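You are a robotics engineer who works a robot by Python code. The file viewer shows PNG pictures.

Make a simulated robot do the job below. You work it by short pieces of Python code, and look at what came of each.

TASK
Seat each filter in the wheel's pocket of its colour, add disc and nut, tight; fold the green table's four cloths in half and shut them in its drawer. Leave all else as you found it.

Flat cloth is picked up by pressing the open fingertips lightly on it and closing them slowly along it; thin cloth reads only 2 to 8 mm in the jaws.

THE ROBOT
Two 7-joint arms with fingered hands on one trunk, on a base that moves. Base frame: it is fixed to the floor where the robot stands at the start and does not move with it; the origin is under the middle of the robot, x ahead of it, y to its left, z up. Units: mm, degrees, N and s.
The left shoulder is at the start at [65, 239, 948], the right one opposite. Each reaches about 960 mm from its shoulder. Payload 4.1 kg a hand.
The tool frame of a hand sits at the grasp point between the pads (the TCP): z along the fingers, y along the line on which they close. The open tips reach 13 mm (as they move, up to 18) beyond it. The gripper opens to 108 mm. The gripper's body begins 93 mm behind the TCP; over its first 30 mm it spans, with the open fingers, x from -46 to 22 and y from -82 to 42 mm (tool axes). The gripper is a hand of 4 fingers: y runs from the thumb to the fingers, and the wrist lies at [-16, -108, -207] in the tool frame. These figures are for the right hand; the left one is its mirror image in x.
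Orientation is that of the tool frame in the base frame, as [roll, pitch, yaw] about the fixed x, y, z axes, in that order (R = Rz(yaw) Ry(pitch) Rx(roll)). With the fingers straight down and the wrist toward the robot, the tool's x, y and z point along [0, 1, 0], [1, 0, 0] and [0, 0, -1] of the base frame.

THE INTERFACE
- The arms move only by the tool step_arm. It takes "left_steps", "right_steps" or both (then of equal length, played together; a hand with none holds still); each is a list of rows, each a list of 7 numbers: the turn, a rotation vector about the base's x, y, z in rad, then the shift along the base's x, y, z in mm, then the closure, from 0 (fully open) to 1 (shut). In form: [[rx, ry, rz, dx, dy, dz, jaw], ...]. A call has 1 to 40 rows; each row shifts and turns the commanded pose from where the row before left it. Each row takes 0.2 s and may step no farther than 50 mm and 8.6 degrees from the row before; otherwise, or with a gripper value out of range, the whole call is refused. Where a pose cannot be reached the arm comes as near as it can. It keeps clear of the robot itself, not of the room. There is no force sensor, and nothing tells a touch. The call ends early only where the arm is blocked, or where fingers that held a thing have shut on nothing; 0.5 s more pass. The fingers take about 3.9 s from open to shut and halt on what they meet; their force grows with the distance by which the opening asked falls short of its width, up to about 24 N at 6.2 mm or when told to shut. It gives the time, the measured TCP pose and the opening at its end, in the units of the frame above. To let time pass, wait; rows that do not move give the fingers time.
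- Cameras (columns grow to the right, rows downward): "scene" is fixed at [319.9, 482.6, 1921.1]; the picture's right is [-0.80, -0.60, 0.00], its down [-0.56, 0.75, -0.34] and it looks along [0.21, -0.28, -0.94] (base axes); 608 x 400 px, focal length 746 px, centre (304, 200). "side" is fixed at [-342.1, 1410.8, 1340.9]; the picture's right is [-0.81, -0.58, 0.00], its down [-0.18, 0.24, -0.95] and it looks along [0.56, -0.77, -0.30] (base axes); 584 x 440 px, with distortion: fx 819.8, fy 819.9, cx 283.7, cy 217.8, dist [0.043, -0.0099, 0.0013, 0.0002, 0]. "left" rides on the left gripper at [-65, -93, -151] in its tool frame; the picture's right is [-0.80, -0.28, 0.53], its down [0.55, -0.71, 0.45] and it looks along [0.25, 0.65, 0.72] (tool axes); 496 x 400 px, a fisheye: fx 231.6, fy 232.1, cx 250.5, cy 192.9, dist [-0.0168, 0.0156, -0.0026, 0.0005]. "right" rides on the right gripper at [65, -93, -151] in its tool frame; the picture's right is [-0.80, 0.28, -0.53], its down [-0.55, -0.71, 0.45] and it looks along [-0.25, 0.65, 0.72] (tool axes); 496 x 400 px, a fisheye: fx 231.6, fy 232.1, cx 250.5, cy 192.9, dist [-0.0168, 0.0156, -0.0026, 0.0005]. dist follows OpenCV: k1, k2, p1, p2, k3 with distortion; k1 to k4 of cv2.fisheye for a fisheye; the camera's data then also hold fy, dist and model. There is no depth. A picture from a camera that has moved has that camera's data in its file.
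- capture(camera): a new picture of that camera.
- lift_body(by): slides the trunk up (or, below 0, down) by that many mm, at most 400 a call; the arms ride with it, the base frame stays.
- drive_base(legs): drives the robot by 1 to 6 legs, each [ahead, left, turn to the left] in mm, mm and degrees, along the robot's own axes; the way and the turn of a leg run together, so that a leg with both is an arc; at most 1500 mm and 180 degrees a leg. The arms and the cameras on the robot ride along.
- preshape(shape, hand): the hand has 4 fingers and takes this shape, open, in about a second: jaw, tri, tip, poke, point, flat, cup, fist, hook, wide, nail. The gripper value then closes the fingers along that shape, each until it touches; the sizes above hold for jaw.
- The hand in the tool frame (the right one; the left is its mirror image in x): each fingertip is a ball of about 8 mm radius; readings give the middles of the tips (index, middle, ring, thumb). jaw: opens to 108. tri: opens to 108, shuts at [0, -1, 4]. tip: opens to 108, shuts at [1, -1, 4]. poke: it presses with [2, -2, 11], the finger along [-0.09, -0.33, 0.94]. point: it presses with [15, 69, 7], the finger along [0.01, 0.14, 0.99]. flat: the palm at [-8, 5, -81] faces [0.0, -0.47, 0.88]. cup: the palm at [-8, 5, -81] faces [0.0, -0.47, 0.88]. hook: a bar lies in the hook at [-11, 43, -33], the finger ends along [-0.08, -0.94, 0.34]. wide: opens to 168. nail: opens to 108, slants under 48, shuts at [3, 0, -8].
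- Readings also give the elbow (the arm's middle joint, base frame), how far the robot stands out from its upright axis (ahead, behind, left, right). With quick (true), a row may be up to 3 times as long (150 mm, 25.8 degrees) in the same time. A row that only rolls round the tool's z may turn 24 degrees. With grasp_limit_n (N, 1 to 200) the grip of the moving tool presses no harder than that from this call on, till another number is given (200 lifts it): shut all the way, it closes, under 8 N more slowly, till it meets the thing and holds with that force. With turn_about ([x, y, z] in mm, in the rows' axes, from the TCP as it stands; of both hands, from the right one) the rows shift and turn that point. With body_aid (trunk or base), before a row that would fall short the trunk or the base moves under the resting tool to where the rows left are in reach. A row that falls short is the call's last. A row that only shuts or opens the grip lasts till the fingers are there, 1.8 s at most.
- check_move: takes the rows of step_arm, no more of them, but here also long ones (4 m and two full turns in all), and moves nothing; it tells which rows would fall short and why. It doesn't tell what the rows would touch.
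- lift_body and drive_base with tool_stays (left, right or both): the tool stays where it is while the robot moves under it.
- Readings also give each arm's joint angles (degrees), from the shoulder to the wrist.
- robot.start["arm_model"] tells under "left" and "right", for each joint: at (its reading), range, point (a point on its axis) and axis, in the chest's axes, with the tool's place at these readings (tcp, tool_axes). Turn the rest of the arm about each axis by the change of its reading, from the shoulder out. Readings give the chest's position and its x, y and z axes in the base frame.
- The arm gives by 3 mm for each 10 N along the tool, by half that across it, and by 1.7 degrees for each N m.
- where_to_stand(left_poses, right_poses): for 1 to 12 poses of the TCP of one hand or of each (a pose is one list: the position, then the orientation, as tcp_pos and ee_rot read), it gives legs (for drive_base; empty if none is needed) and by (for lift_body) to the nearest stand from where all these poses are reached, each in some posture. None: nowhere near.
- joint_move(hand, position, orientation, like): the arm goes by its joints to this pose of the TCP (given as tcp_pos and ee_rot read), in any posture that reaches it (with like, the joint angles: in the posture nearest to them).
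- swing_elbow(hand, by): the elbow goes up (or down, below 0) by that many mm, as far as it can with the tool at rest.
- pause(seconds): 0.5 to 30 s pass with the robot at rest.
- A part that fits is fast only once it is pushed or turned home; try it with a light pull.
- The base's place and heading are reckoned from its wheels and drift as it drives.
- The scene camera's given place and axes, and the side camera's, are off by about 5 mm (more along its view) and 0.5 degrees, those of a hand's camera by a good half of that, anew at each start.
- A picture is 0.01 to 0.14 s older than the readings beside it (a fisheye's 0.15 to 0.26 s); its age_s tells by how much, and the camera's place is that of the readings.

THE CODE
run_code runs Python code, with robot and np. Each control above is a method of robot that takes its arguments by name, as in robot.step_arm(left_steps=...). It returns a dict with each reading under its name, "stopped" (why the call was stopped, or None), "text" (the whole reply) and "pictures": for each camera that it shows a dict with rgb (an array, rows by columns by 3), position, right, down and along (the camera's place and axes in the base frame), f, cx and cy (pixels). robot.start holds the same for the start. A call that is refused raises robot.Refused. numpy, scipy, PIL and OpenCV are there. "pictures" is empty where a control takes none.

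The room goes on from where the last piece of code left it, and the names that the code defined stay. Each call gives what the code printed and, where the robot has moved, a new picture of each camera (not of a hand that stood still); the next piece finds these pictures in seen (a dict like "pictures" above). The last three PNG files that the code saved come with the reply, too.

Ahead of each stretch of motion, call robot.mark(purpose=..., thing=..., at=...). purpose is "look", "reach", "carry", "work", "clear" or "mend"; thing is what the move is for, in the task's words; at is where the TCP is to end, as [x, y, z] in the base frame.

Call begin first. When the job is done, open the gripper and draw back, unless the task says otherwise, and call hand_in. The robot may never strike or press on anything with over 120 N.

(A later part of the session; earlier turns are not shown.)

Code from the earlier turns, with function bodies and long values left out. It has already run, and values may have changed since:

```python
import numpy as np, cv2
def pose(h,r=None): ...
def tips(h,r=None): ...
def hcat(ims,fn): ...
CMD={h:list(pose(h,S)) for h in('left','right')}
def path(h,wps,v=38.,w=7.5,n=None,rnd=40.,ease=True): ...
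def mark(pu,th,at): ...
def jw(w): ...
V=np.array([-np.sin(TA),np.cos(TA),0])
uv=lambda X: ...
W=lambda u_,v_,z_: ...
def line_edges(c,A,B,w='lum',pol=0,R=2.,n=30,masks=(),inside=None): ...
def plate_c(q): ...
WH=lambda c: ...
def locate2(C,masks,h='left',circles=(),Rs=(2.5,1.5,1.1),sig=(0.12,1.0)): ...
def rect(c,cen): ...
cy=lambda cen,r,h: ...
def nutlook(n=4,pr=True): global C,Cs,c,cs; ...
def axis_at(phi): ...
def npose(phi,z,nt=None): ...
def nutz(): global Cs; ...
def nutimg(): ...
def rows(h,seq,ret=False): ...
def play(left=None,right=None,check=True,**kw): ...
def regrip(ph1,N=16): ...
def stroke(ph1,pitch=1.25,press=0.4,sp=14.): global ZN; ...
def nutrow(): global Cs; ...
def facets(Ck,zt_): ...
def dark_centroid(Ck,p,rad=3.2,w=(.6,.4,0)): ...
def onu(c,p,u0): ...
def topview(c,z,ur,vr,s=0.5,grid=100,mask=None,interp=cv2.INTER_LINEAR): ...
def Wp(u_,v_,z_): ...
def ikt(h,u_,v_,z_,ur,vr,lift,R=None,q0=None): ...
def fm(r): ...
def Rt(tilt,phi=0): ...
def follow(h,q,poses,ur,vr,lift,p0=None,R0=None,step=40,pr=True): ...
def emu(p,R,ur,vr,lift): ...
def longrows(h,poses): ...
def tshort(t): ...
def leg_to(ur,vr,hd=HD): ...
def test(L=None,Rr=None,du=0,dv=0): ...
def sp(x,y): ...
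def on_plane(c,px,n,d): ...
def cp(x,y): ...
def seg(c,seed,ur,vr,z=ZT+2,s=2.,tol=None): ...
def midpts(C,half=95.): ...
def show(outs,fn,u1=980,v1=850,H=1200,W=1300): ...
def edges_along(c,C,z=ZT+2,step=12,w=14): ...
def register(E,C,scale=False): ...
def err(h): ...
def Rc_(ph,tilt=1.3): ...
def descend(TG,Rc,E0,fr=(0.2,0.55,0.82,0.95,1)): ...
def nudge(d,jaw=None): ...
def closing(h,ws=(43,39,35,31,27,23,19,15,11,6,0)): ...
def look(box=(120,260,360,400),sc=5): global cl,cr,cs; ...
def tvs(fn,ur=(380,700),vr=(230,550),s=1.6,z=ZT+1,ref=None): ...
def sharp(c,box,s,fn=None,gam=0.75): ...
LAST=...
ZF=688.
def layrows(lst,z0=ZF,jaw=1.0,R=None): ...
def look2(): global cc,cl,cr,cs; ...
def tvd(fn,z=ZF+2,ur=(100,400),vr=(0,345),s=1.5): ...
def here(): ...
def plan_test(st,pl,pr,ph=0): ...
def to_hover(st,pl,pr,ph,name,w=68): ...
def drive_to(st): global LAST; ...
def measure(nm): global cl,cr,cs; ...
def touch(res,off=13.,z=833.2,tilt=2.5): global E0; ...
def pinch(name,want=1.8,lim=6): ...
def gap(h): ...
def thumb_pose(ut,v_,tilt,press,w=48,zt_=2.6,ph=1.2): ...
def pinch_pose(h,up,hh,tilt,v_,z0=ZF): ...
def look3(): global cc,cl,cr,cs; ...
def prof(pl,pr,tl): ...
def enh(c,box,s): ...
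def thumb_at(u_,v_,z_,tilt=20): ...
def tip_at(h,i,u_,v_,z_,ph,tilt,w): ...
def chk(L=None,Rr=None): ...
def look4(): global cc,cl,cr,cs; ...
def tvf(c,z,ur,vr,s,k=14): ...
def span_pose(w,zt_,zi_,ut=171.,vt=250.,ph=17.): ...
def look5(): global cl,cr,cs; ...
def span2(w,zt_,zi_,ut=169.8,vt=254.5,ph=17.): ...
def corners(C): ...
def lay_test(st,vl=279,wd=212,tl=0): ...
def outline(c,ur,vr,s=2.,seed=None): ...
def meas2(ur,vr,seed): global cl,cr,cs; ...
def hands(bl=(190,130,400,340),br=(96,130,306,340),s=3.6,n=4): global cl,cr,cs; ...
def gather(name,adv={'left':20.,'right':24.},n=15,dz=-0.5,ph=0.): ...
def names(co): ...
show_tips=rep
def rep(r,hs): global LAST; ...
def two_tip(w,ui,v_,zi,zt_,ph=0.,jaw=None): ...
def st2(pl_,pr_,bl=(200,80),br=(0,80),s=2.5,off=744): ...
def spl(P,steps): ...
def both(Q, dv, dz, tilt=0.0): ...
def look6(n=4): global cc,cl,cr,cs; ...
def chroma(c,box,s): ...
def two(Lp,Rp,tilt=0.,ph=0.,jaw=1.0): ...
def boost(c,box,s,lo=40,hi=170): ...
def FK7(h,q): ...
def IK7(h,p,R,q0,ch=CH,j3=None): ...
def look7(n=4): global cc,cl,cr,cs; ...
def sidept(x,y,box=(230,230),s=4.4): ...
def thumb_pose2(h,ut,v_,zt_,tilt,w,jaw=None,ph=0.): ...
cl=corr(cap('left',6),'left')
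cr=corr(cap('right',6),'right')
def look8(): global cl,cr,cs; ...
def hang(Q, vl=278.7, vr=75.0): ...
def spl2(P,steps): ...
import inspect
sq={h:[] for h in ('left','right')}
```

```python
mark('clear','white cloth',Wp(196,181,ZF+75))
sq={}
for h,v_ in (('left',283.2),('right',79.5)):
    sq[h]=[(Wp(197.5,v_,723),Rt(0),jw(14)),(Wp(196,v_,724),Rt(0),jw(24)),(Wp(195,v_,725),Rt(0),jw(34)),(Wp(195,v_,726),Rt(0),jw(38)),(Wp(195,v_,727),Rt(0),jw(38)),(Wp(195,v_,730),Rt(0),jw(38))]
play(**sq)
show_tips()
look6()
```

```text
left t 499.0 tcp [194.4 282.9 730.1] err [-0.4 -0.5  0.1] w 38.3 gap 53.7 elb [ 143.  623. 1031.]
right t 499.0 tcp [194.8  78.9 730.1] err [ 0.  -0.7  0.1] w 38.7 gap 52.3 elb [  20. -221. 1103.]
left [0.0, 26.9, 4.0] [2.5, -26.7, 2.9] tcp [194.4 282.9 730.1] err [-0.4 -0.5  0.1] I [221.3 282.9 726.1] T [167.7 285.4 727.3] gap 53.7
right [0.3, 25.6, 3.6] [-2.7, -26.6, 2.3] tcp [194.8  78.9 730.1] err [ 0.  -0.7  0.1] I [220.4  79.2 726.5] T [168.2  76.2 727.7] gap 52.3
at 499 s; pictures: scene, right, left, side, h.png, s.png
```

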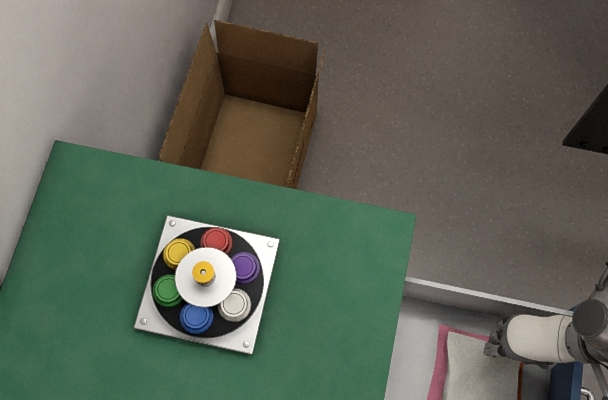

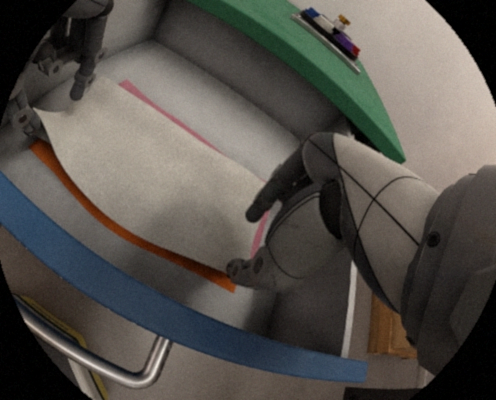

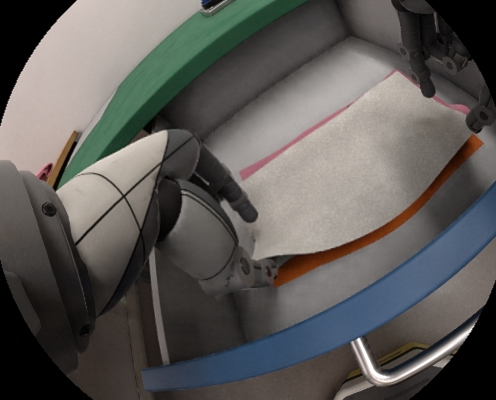

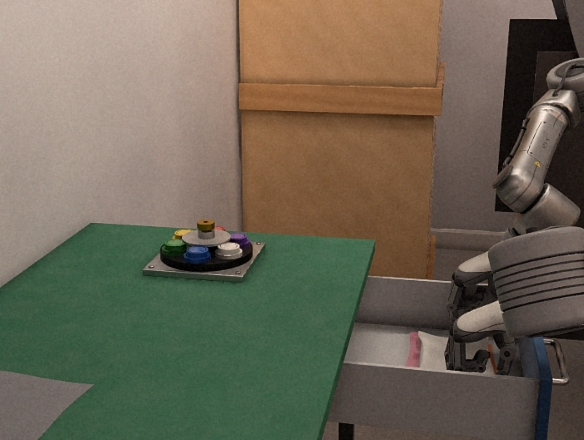

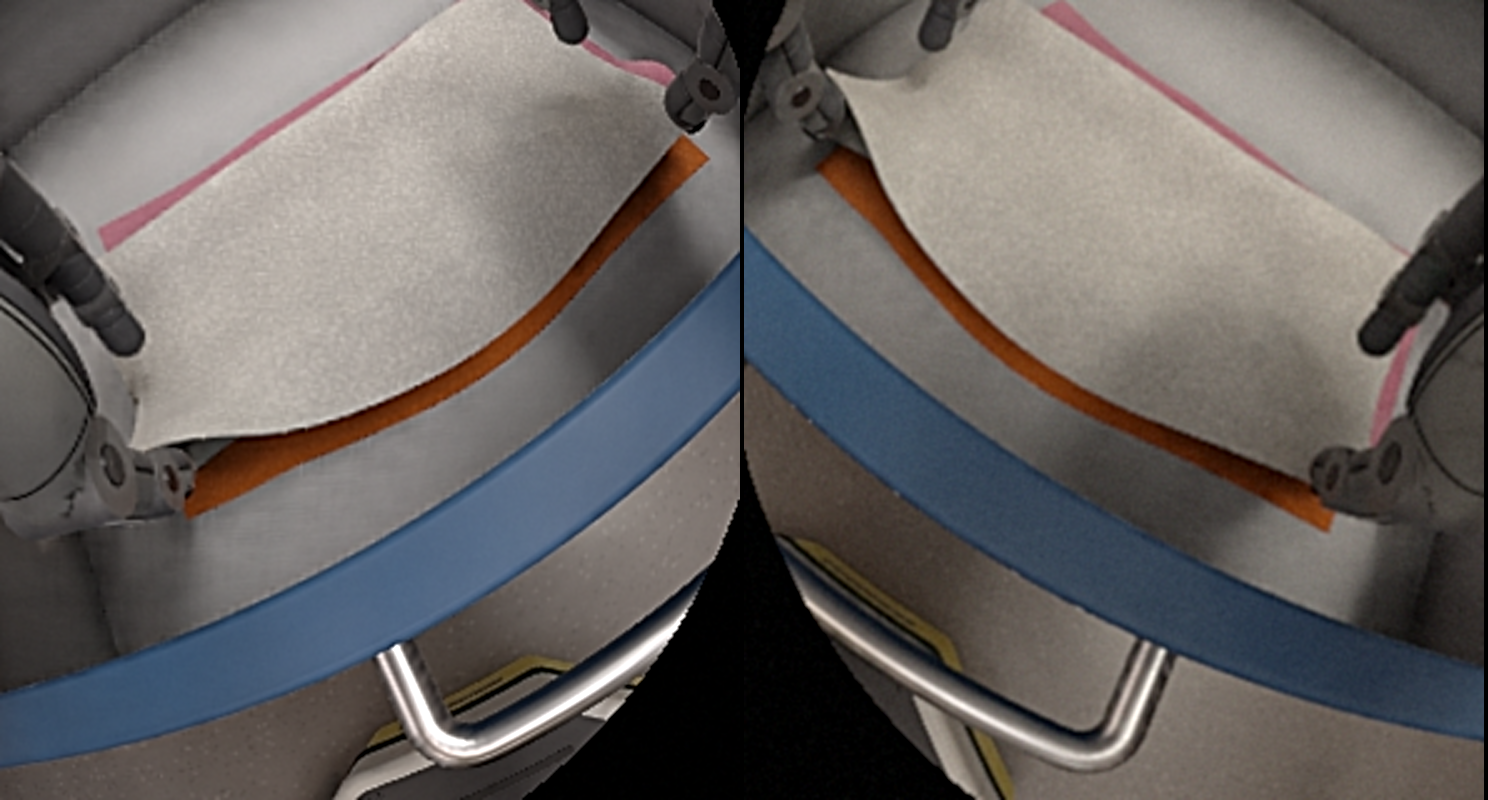

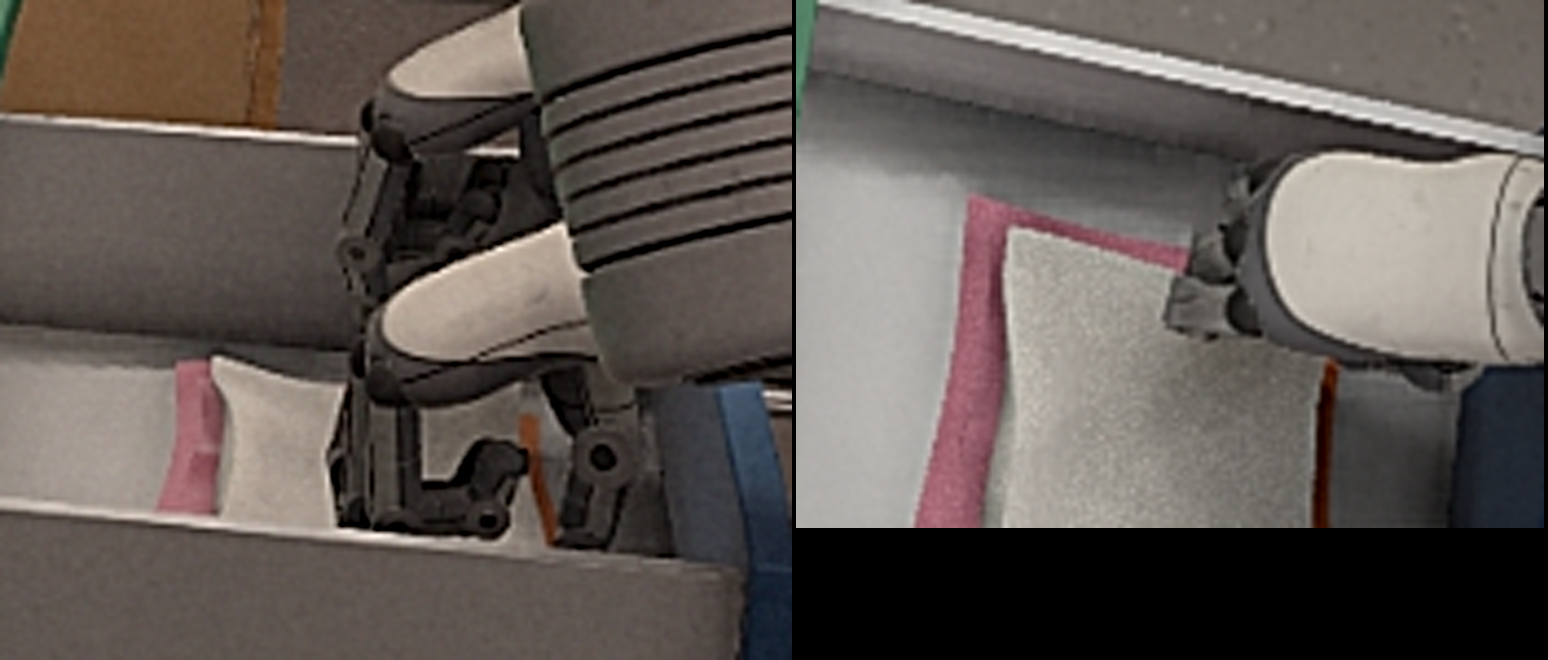

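```python
mark('clear','white cloth',Wp(215,181,790))
sq={}
for h,v_ in (('left',283.2),('right',79.5)):
    sq[h]=[(Wp(194,v_,730.5),Rt(0),jw(48)),(Wp(193,v_,731),Rt(0),jw(56)),(Wp(193,v_,733),Rt(0),jw(60)),(Wp(193,v_,741),Rt(0),jw(60)),(Wp(195,v_,758),Rt(0),jw(60)),(Wp(200,v_,780),Rt(0),jw(60))]
play(**sq)
show_tips()
look6()
```

```text
left t 500.8 tcp [199.5 282.6 780.1] err [-0.2 -0.7  0.1] w 59.2 gap 75.9 elb [ 148.  627. 1068.]
right t 500.8 tcp [200.2  78.4 780.1] err [ 0.7 -0.9  0.1] w 58.5 gap 74.1 elb [  11. -226. 1137.]
left [0.5, 37.7, 4.4] [3.9, -38.1, 3.2] tcp [199.5 282.6 780.1] err [-0.2 -0.7  0.1] I [237.2 283.  775.6] T [161.4 286.6 777. ] gap 75.9
right [-0.5, 36.3, 3.9] [-3.9, -37.7, 2.4] tcp [200.2  78.4 780.1] err [ 0.7 -0.9  0.1] I [236.5  77.9 776.2] T [162.5  74.5 777.7] gap 74.1
at 501 s; pictures: scene, right, left, side, h.png, s.png
```

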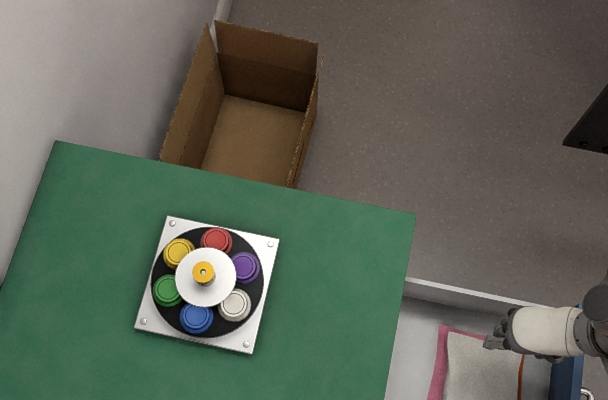

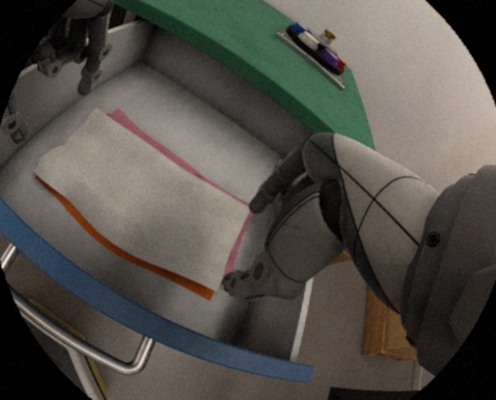

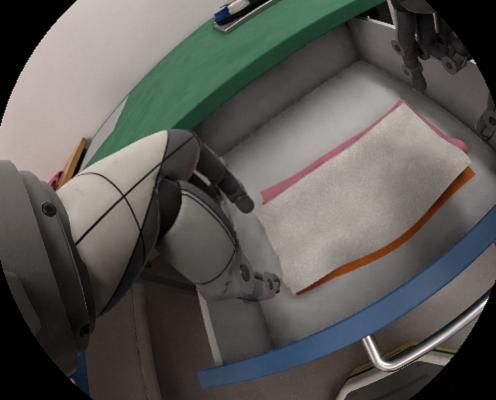

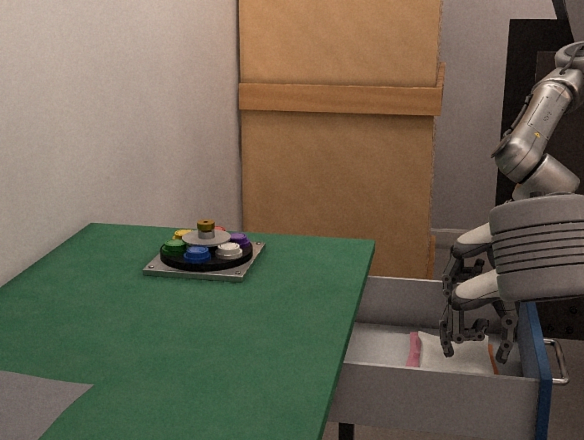

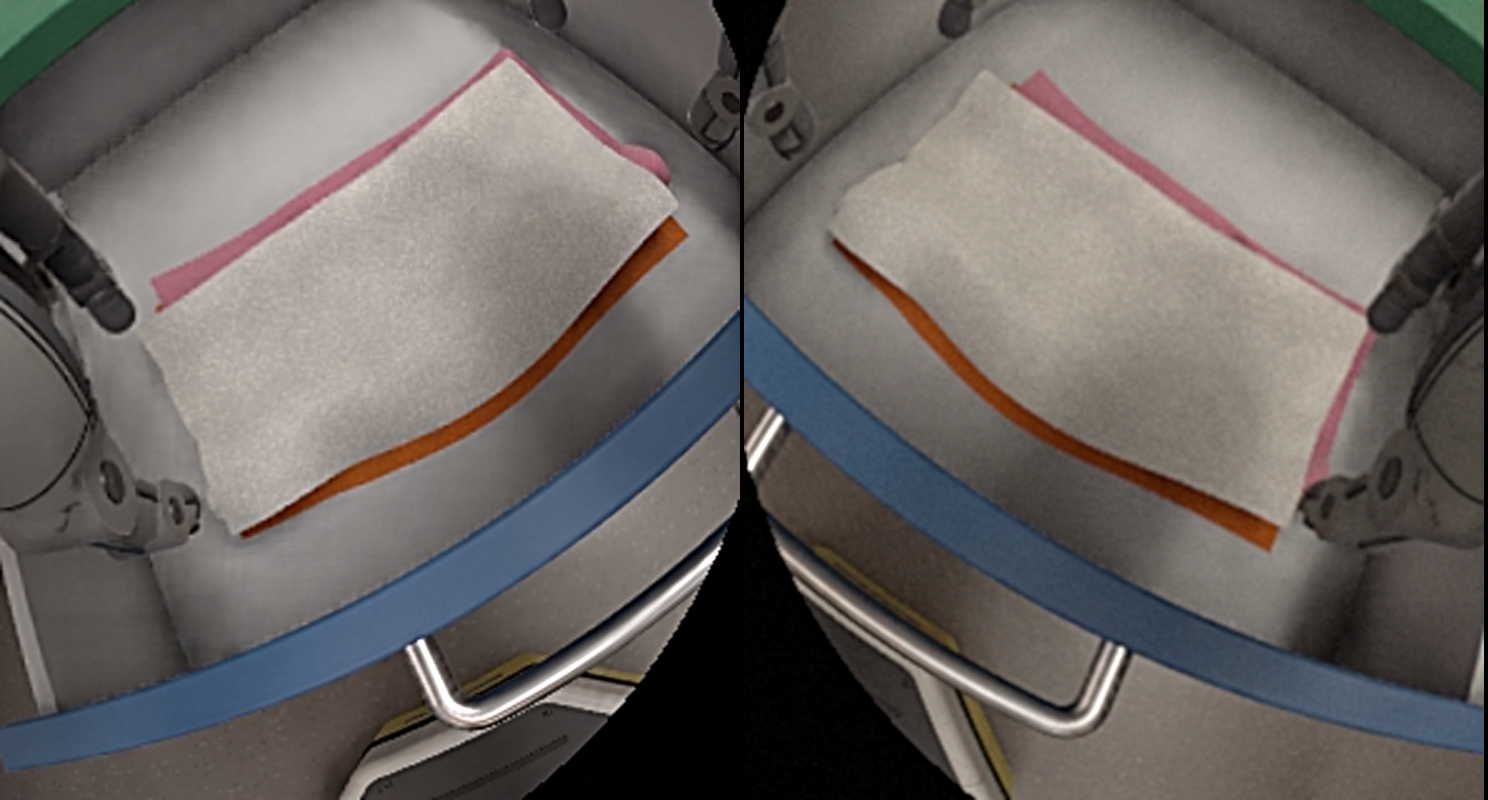

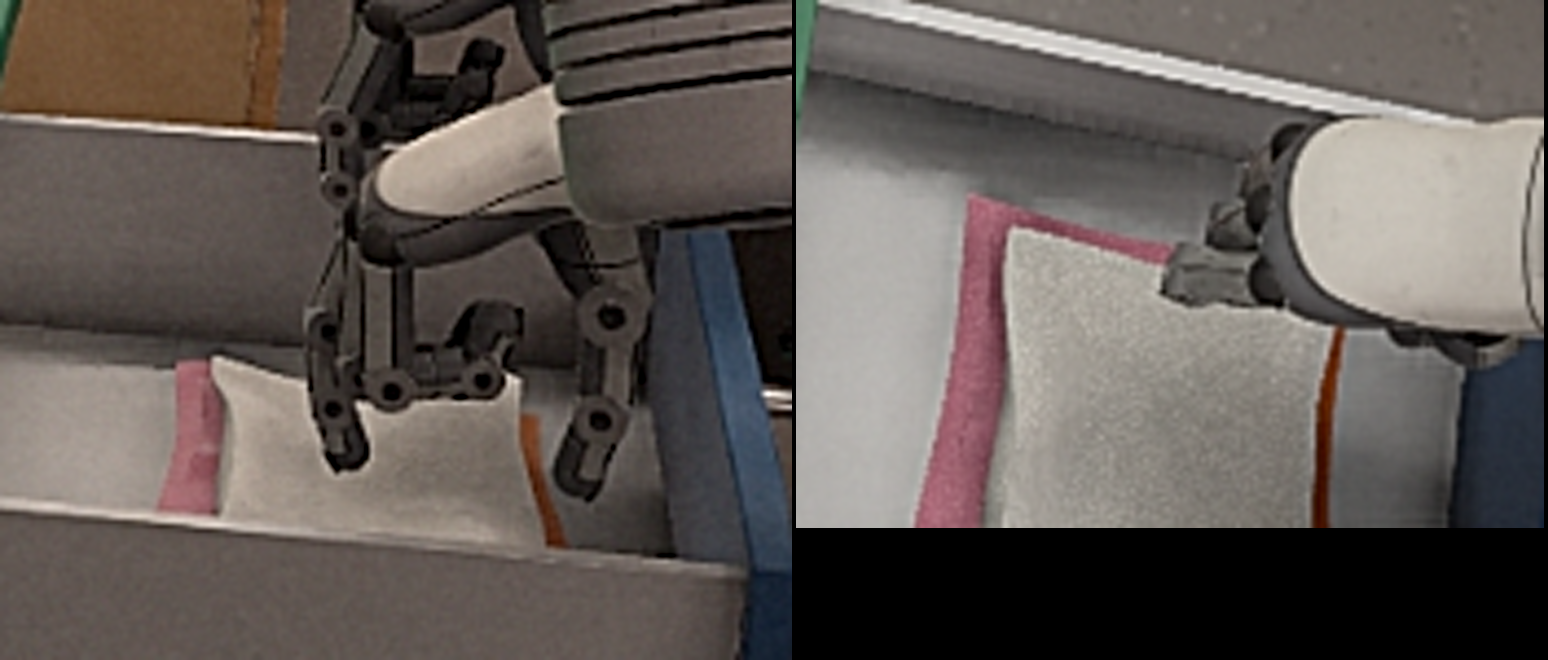

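```python
print('nearL',st2((232,536),(829,233)),'nearR',st2((679,203),(1283,523)),'foldL',st2((143,322),(986,69)),'foldR',st2((508,60),(1368,325)))
print(LAST['text'][:2500])
print(here())
```

```text
nearL (array([168.2, 302.4, 688.3]), np.float64(0.9)) nearR (array([169.4,  62.4, 711.3]), np.float64(0.0)) foldL (array([272.2, 292.9, 718.2]), np.float64(0.5)) foldR (array([294.2,  52.4, 695. ]), np.float64(0.6))
t: 500.8
left_tcp_pos: [67.9, 339.2, 780.1]
left_ee_rot: [-179.9, -0.1, 113.8]
left_gripper_width: 59.2
left_shape: tip
left_fingertips: [[0.5, 37.7, 4.4], [8.8, -4.0, -50.8], [26.9, -7.8, -59.8], [3.9, -38.1, 3.2]]
left_joint angles: [81.5, 31.9, -97.5, 127.9, 37.1, -89.7, 120.5]
left_elbow: [-119.0, 633.0, 1068.0]
right_tcp_pos: [151.3, 152.8, 780.1]
right_ee_rot: [180.0, -0.1, 113.9]
right_gripper_width: 58.5
right_shape: tip
right_fingertips: [[-0.5, 36.3, 3.9], [-9.3, -4.2, -51.3], [-27.7, -7.1, -60.4], [-3.9, -37.7, 2.4]]
right_joint angles: [75.7, 73.0, -87.2, 128.1, -136.1, 64.4, -92.9]
right_elbow: [102.0, -202.0, 1137.0]
left joints allow a turn about the tool's z of: [220.0, -60.0]
right joints allow a turn about the tool's z of: [310.0, -40.0]
trunk travel left (down, up): [-594.0, 346.0]
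robot x, y, heading: [-414.5, 154.8, 24.0]
stands out: [580.0, 290.0, 390.0, 620.0]
chest position: [-409.7, 155.4, 1087.9]
chest axes: [[0.9126, 0.4089, -0.0042], [-0.4089, 0.9126, 0.0012], [0.0043, 0.0006, 1.0]]
(np.float64(-316.2274961402595), np.float64(309.4728755236267), 24.0)
at 501 s; pictures: none, as the robot has not moved
```

```python
u0,v0,_=here()
def scoopP(vl,vr,pts=((345,818,66),(359,799,66),(374,816,58),(380,831.5,42),(394,831.3,11))):
    o={}
    for h,v_ in (('left',vl),('right',vr)):
        o[h]=[(Wp(230,uv(CMD[h][0])[1],900)+Wp(DU,DV,0),Rt(0))]+[thumb_pose2(h,a,v_,b,24.5,w)[:2] for a,b,w in pts]
    return o
for st,(vl,vr) in [((-316,309),(590,388)),((-316,309),(520,318)),((-316,400),(590,388)),((-316,500),(590,388)),((-316,500),(660,458)),((-250,500),(620,418)),((-200,500),(620,418)),((-105,500),(620,418)),((-200,450),(560,358))]:
    DU,DV=st[0]-u0,st[1]-v0
    o=scoopP(vl,vr)
    print(st,vl,vr,test(o['left'],o['right'],DU,DV))
```

```text
(-316, 309) 590 388 every row is in reach
(-316, 309) 520 318 every row is in reach
(-316, 400) 590 388 every row is in reach
(-316, 500) 590 388 every row is in reach
(-316, 500) 660 458 every row is in reach
(-250, 500) 620 418 every row is in reach
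(-200, 500) 620 418 every row is in reach
(-105, 500) 620 418 every row is in reach
(-200, 450) 560 358 every row is in reach
at 501 s; pictures: scene, side
```

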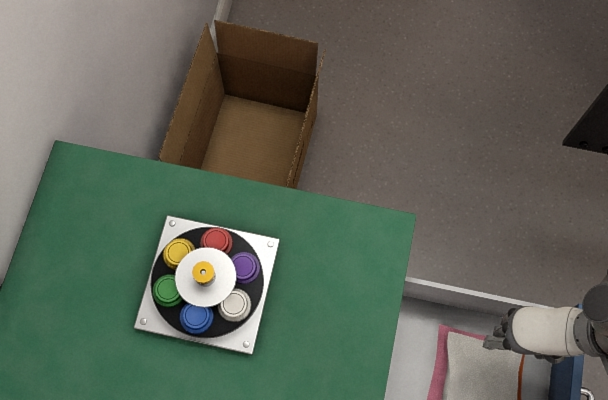

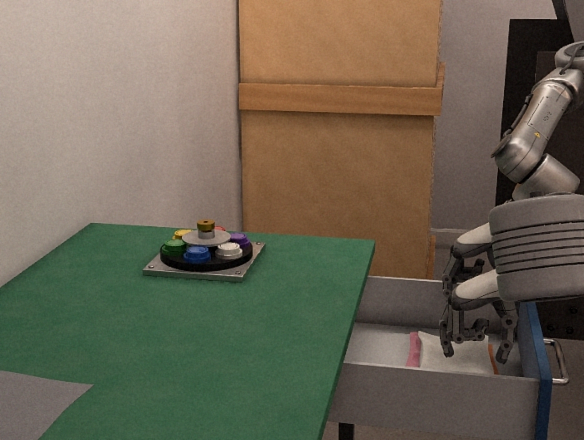

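```python
hcat([sharp(cl,(0,60,250,400),3,gam=0.7)],'a.png')
def pressP(ul,vl,ur,vr,tilt=0,w=60,z=831.6):
    return {'left':(Wp(ul,vl,z),Rt(tilt)),'right':(Wp(ur,vr,z),Rt(tilt))}
for st in [(30,500),(-20,500),(-60,500),(-100,500),(-60,480),(-20,450)]:
    DU,DV=st[0]-u0,st[1]-v0
    for tl in (0,12):
        A=pressP(750,765,740,595,tl); B=pressP(445,590,445,420,tl)
        print(st,tl,test([(Wp(400+DU-200,283+DV+100,900),Rt(0)),A['left'],B['left']],[(Wp(400+DU-200,79+DV+100,900),Rt(0)),A['right'],B['right']],DU,DV))
import os; print([f for f in os.listdir('.') if f.endswith('png')][:80])
```

```text
(30, 500) 0 left hand would fall short: row 3 (row 3: joint 3, 4 at its end (1 is at the shoulder); short by 88.0 mm and 0.0 degrees; another posture of the arm reaches the last pose; with body_aid the robot look
(30, 500) 12 left hand would fall short: row 3 (row 3: the arm would meet the robot's body; short by 23.0 mm and 0.0 degrees; the last pose is in reach with the trunk moved by 50.0 mm; with body_aid the robot look
(-20, 500) 0 left hand would fall short: row 3 (row 3: joint 4, 6 at its end (1 is at the shoulder); short by 20.0 mm and 0.0 degrees; another posture of the arm reaches the last pose; with body_aid the robot look
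(-20, 500) 12 every row is in reach
(-60, 500) 0 every row is in reach
(-60, 500) 12 every row is in reach
(-100, 500) 0 every row is in reach
(-100, 500) 12 every row is in reach
(-60, 480) 0 every row is in reach
(-60, 480) 12 every row is in reach
(-20, 450) 0 left hand would fall short: row 3 (row 3: joint 3, 4 at its end (1 is at the shoulder); short by 35.0 mm and 0.0 degrees; another posture of the arm reaches the last pose; with body_aid the robot look
(-20, 450) 12 every row is in reach
['left0.png', 'r.png', 't.png', 'a.png', 'c.png', 's.png', 'h.png', 'scene.png', 'side0.png', 'tv.png', 'l.png', 'scene0.png', 'nut.png', 'o.png', 'side.png', 'b.png']
at 501 s; pictures: scene, side, a.png
```

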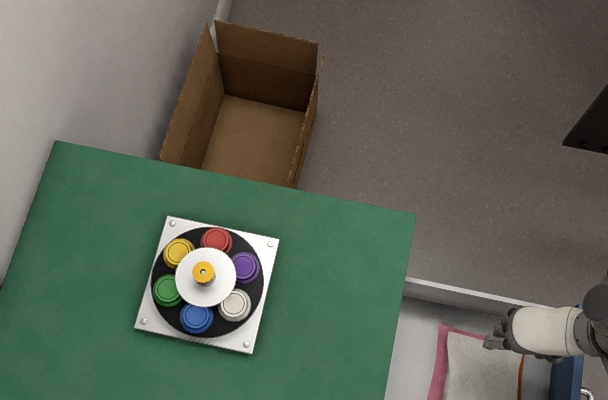

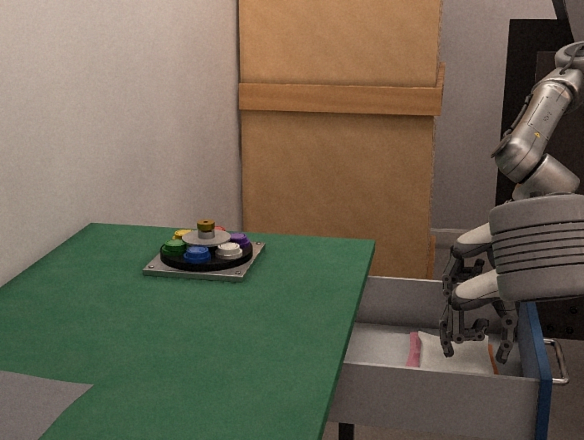

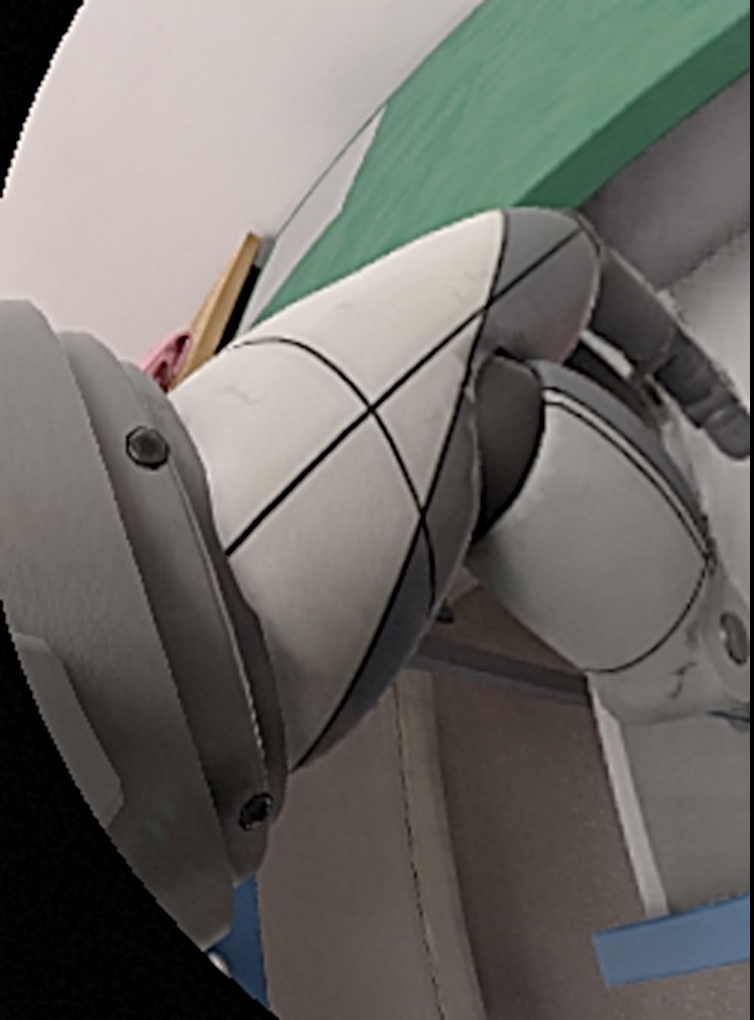

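```python
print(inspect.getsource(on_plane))
for nm,px in (('corner',(84,138)),('edge',(57,188)),('pinktop',(60,170)),('pink2',(49,181))):
    for z in (850,880,900):
        print(nm,z,uv(on_plane(cl,px,z)).round())
print(uv(np.array(cl['position'])).round())
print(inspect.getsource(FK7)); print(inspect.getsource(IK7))
```

```text
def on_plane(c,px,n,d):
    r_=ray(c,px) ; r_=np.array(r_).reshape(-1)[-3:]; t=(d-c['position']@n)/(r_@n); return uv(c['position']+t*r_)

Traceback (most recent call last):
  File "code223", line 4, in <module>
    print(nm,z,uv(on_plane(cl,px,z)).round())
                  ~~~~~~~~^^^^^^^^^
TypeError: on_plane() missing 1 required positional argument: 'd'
at 501 s; pictures: none, as the robot has not moved
```

```python
for nm,px in (('corner',(84,138)),('edge',(57,188)),('pinktop',(60,170)),('pink2',(49,181))):
    print(nm,[on_plane(cl,px,V,d).round() for d in (835,950,1100)])
print(uv(np.array(cl['position'])).round())
```

```text
corner [array([964., 835., 848.]), array([1124.,  950.,  832.]), array([1332., 1100.,  813.])]
edge [array([652., 835., 867.]), array([753., 950., 855.]), array([ 885., 1100.,  840.])]
pinktop [array([729., 835., 882.]), array([845., 950., 873.]), array([ 997., 1100.,  861.])]
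pink2 [array([660., 835., 902.]), array([763., 950., 897.]), array([ 898., 1100.,  891.])]
[110. 220. 929.]
at 501 s; pictures: none, as the robot has not moved
```

```python
ST=(-135,490); DU,DV=ST[0]-u0,ST[1]-v0
def idx(h,u_,v_,z_,ph=0.,tilt=-2.,w=66): return tip_at(h,0,u_,v_,z_,ph,tilt,w)
L=[(Wp(230+DU,320+DV,860),Rt(0)),idx('left',743,763,880)[:2],idx('left',743,763,828)[:2],idx('left',600,650,828)[:2],idx('left',480,565,828)[:2],idx('left',418,560,828)[:2]]
R_=[(Wp(230+DU,116+DV,860),Rt(0)),idx('right',734,592,880)[:2],idx('right',734,592,828)[:2],idx('right',596,479,828)[:2],idx('right',480,394,828)[:2],idx('right',418,389,828)[:2]]
print(test(L,R_,DU,DV))
# scoop and carry from the drawer stand
for vl,vr in ((575,373),):
    L=[(Wp(230,320,860),Rt(0)),idx('left',418,560,850)[:2]]+[thumb_pose2('left',a,vl,b,24.5,w)[:2] for a,b,w in ((345,818,66),(359,799,66),(380,831.5,42),(394,831.3,11))]
    R_=[(Wp(230,116,860),Rt(0)),idx('right',418,389,850)[:2]]+[thumb_pose2('right',a,vr,b,24.5,w)[:2] for a,b,w in ((345,818,66),(359,799,66),(380,831.5,42),(394,831.3,11))]
    for (a,b,t),f in (((402,950,14),0),((385,1020,7),0.05),((345,1060,3),0.3),((280,1060,0),0.8),((222,1020,0),1),((188,950,0),1)):
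        s=hang([(a,b,t)],vl+(283-vl)*f,vr+(79.5-vr)*f); L.append(s['left'][0][:2]); R_.append(s['right'][0][:2])
    print(test(L,R_))
```

```text
every row is in reach
every row is in reach
at 501 s; pictures: scene, side
```

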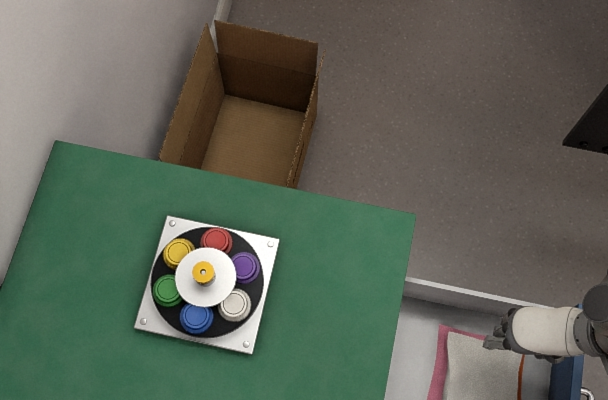

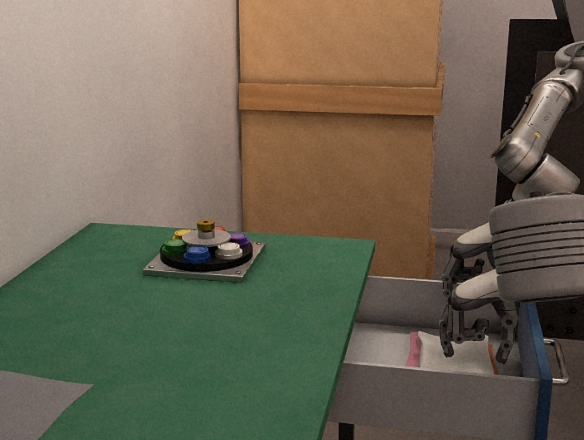

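```python
mark('reach','grey cloth',idx('left',743,763,829)[0])
d=Wp(DU,DV,0); sq={}
for h,(a,b) in (('left',(743,763)),('right',(734,592))):
    P,R_,j=idx(h,a,b,885); c0=uv(CMD[h][0])
    sq[h]=path(h,[(Wp(c0[0]+40,c0[1]+35,875),Rt(0),j),(P-d,R_,j)],n=15,rnd=45)
print([uv(s[0]).round() for s in sq['left']])
play(**sq)
```

```text
[array([207., 289., 796.]), array([220., 301., 827.]), array([234., 313., 856.]), array([254., 332., 872.]), array([279., 355., 877.]), array([306., 380., 879.]), array([332., 405., 880.]), array([359., 430., 882.]), array([385., 455., 884.]), array([412., 480., 885.]), array([438., 505., 887.]), array([465., 530., 888.]), array([491., 554., 890.]), array([513., 574., 891.]), array([522., 583., 892.])]
left t 505.2 tcp [521.2 583.4 891.9] err [-0.7 -0.1  0.3] w 67.3 gap 81.4 elb [ 103.  739. 1143.]
right t 505.2 tcp [514.9 412.8 891.1] err [ 1.   2.6 -0.5] w 67.8 gap 81.8 elb [ 141.  198. 1121.]
at 505 s; pictures: scene, right, left, side
```

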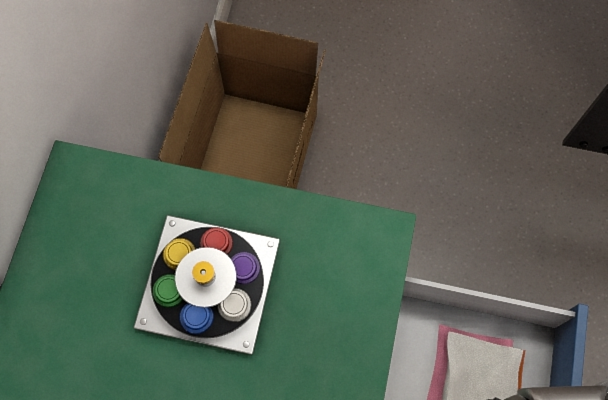

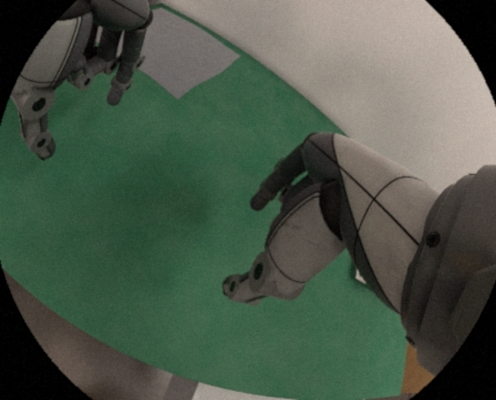

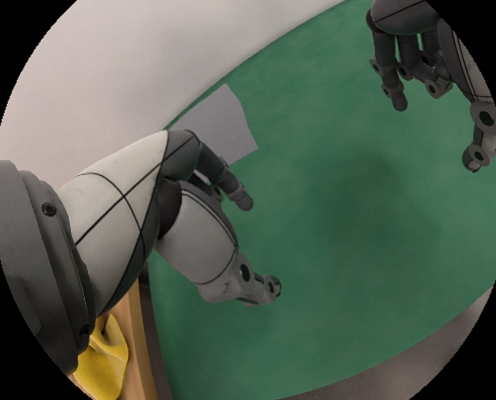

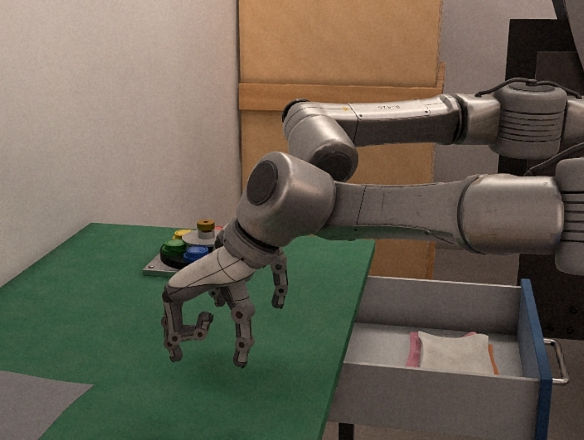

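```python
drive_to(ST)
OG=meas2((640,980),(500,840),(810,670))
```

```text
[181.5, 180.2, 0.0] stopped None t 507.6 [-134.9  493.    24.1] [-318.7, 399.3, 1087.1]
left [702.  765.8 891.8] 67.3 [0.1, 40.9, 4.2] [4.0, -40.4, 3.0] elb [ 284.  922. 1143.] E before [-0.7 -0.1  0.3]
right [695.4 595.9 891.4] 67.8 [0.6, 41.2, 4.4] [-3.9, -40.5, 3.4] elb [ 322.  380. 1121.] E before [ 1.   2.6 -0.5]
left {('near', 'right'): array([684., 560.]), ('far', 'right'): array([937. , 550.5]), ('far', 'left'): array([942. , 799.5]), ('near', 'left'): array([693.5, 800. ])}
right {('near', 'right'): array([689., 562.]), ('far', 'right'): array([936.5, 553.5]), ('far', 'left'): array([941., 801.]), ('near', 'left'): array([693.5, 806.5])}
at 508 s; pictures: scene, right, left, side, t.png
```

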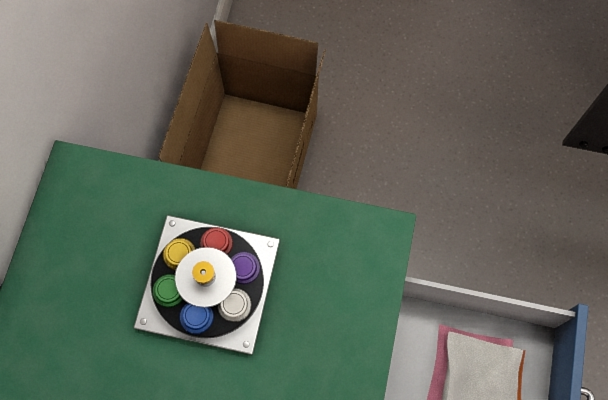

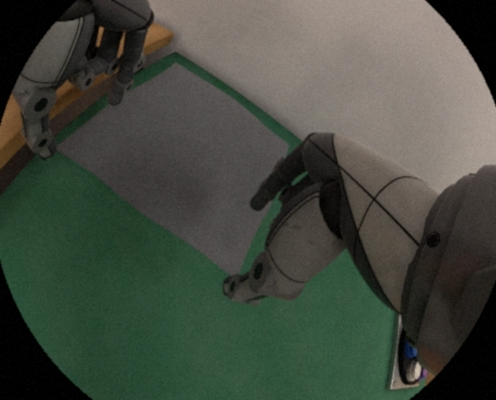

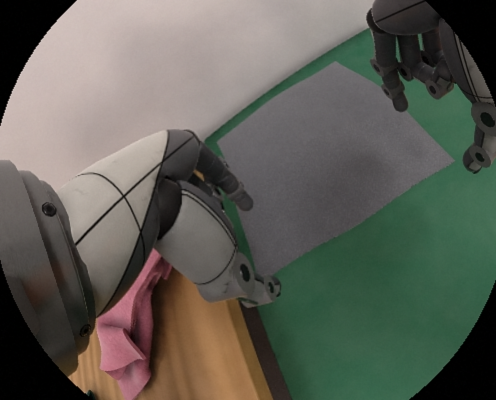

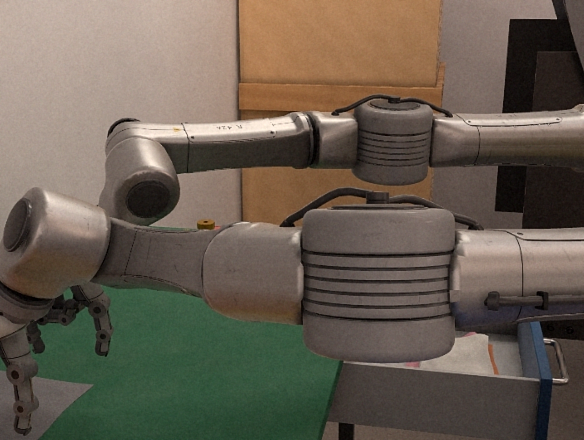

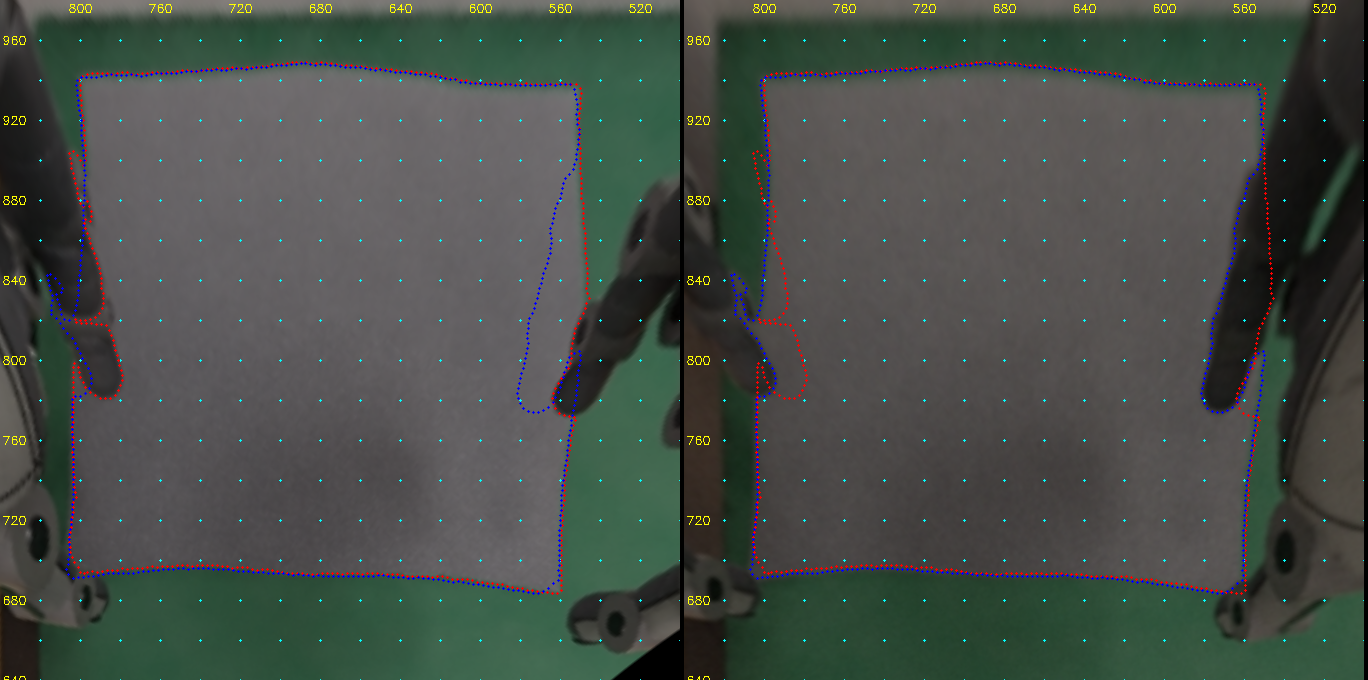

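```python
E0={h:err(h) for h in ('left','right')}
GP={'left':(743.,765.),'right':(737.,595.)}
mark('reach','grey cloth',idx('left',743,765,828)[0])
sq={h:[idx(h,*GP[h],z) for z in (872,850,837,831.5,829)] for h in GP}
play(**sq); show_tips()
```

```text
left t 509.2 tcp [703.4 765.7 835.4] err [ 0.2  0.1 -0.2] w 67.3 gap 81.4 elb [ 288.  918. 1109.]
right t 509.2 tcp [698.2 594.7 834.5] err [ 0.8  0.8 -1.1] w 67.8 gap 81.8 elb [ 316.  395. 1089.]
left [0.1, 40.9, 4.2] [4.0, -40.4, 3.0] tcp [703.4 765.7 835.4] err [ 0.2  0.1 -0.2] I [744.1 766.  829.7] T [662.9 769.5 833.9] gap 81.4
right [0.6, 41.2, 4.4] [-3.9, -40.5, 3.4] tcp [698.2 594.7 834.5] err [ 0.8  0.8 -1.1] I [739.2 595.3 828.7] T [657.6 590.8 832.5] gap 81.8
at 509 s; pictures: scene, right, left, side
```

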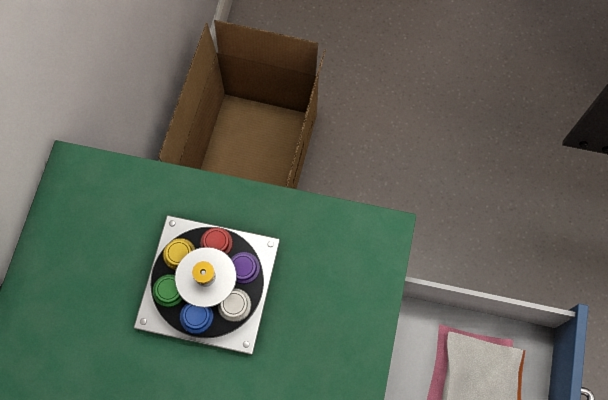

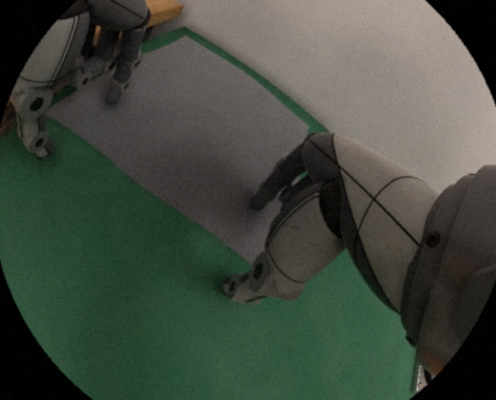

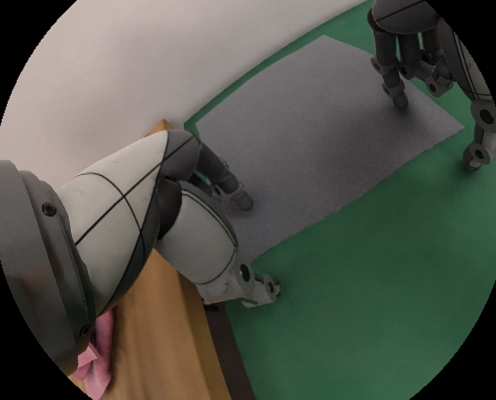

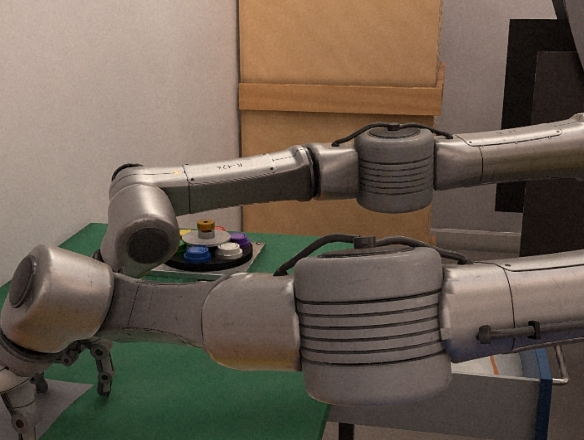

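```python
ZP={'left':826.6,'right':827.4}
sq={h:[idx(h,*GP[h],ZP[h])] for h in GP}
play(**sq); show_tips()
```

```text
left t 510.0 tcp [703.4 765.9 834.1] err [0.1 0.3 0.9] w 66.9 gap 81.4 elb [ 288.  918. 1108.]
right t 510.0 tcp [697.7 594.6 833.9] err [ 0.4  0.5 -0.1] w 67.8 gap 81.8 elb [ 317.  394. 1088.]
left [0.1, 40.9, 4.2] [4.0, -40.4, 3.0] tcp [703.4 765.9 834.1] err [0.1 0.3 0.9] I [744.1 766.2 828.5] T [662.9 769.7 832.4] gap 81.4
right [0.6, 41.2, 4.4] [-3.9, -40.5, 3.4] tcp [697.7 594.6 833.9] err [ 0.4  0.5 -0.1] I [738.7 595.2 828.1] T [657.1 590.7 831.9] gap 81.8
at 510 s; pictures: scene, side
```

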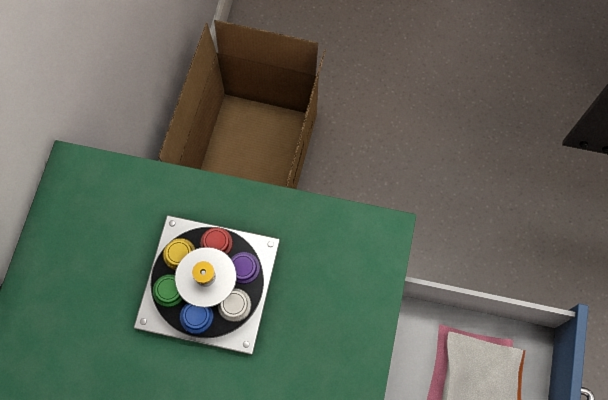

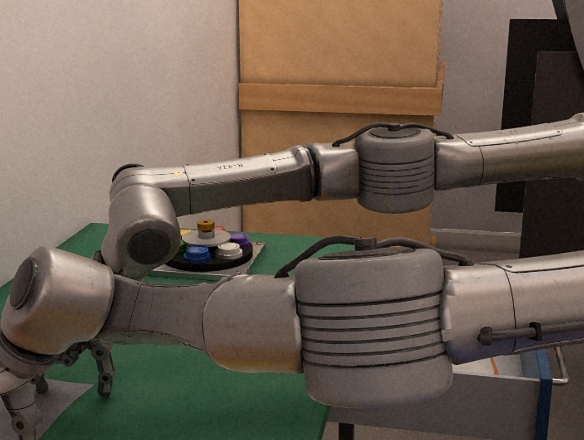

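```python
mark('work','grey cloth: draw it to the rim of the table',idx('left',420,560,828)[0])
dirv=np.array([-280,-205.]); dirv/=np.linalg.norm(dirv)
def dragseq(S,dz=(0,0)):
    return {h:[idx(h,GP[h][0]+s*dirv[0],GP[h][1]+s*dirv[1],ZP[h]+dz[i]) for s in S] for i,h in enumerate(('left','right'))}
play(**dragseq((3,10,20,31,42,50))); show_tips()
OG2=meas2((600,940),(470,810),(780,640))
```

```text
left t 511.7 tcp [663.4 736.9 833.9] err [0.3 0.9 0.7] w 69.3 gap 82.6 elb [ 276.  938. 1116.]
right t 511.7 tcp [655.4 563.9 834. ] err [-0.9 -1.3  0. ] w 68.4 gap 81.8 elb [ 340.  295. 1110.]
left [0.7, 42.1, 4.0] [4.0, -40.4, 3.0] tcp [663.4 736.9 833.9] err [0.3 0.9 0.7] I [705.3 737.6 828.5] T [622.9 740.9 832.2] gap 82.6
right [0.6, 41.2, 4.4] [-3.9, -40.5, 3.4] tcp [655.4 563.9 834. ] err [-0.9 -1.3  0. ] I [696.4 564.5 828.4] T [614.8 560.  831.8] gap 81.8
left {('near', 'left'): array([671. , 758.5]), ('near', 'right'): array([710.5, 563.5]), ('far', 'right'): array([908., 535.]), ('far', 'left'): array([911. , 780.5])}
right {('near', 'right'): array([711. , 569.5]), ('far', 'right'): array([908.5, 537.5]), ('far', 'left'): array([912.5, 784. ]), ('near', 'left'): array([668.5, 781.5])}
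at 512 s; pictures: scene, right, left, side, t.png
```

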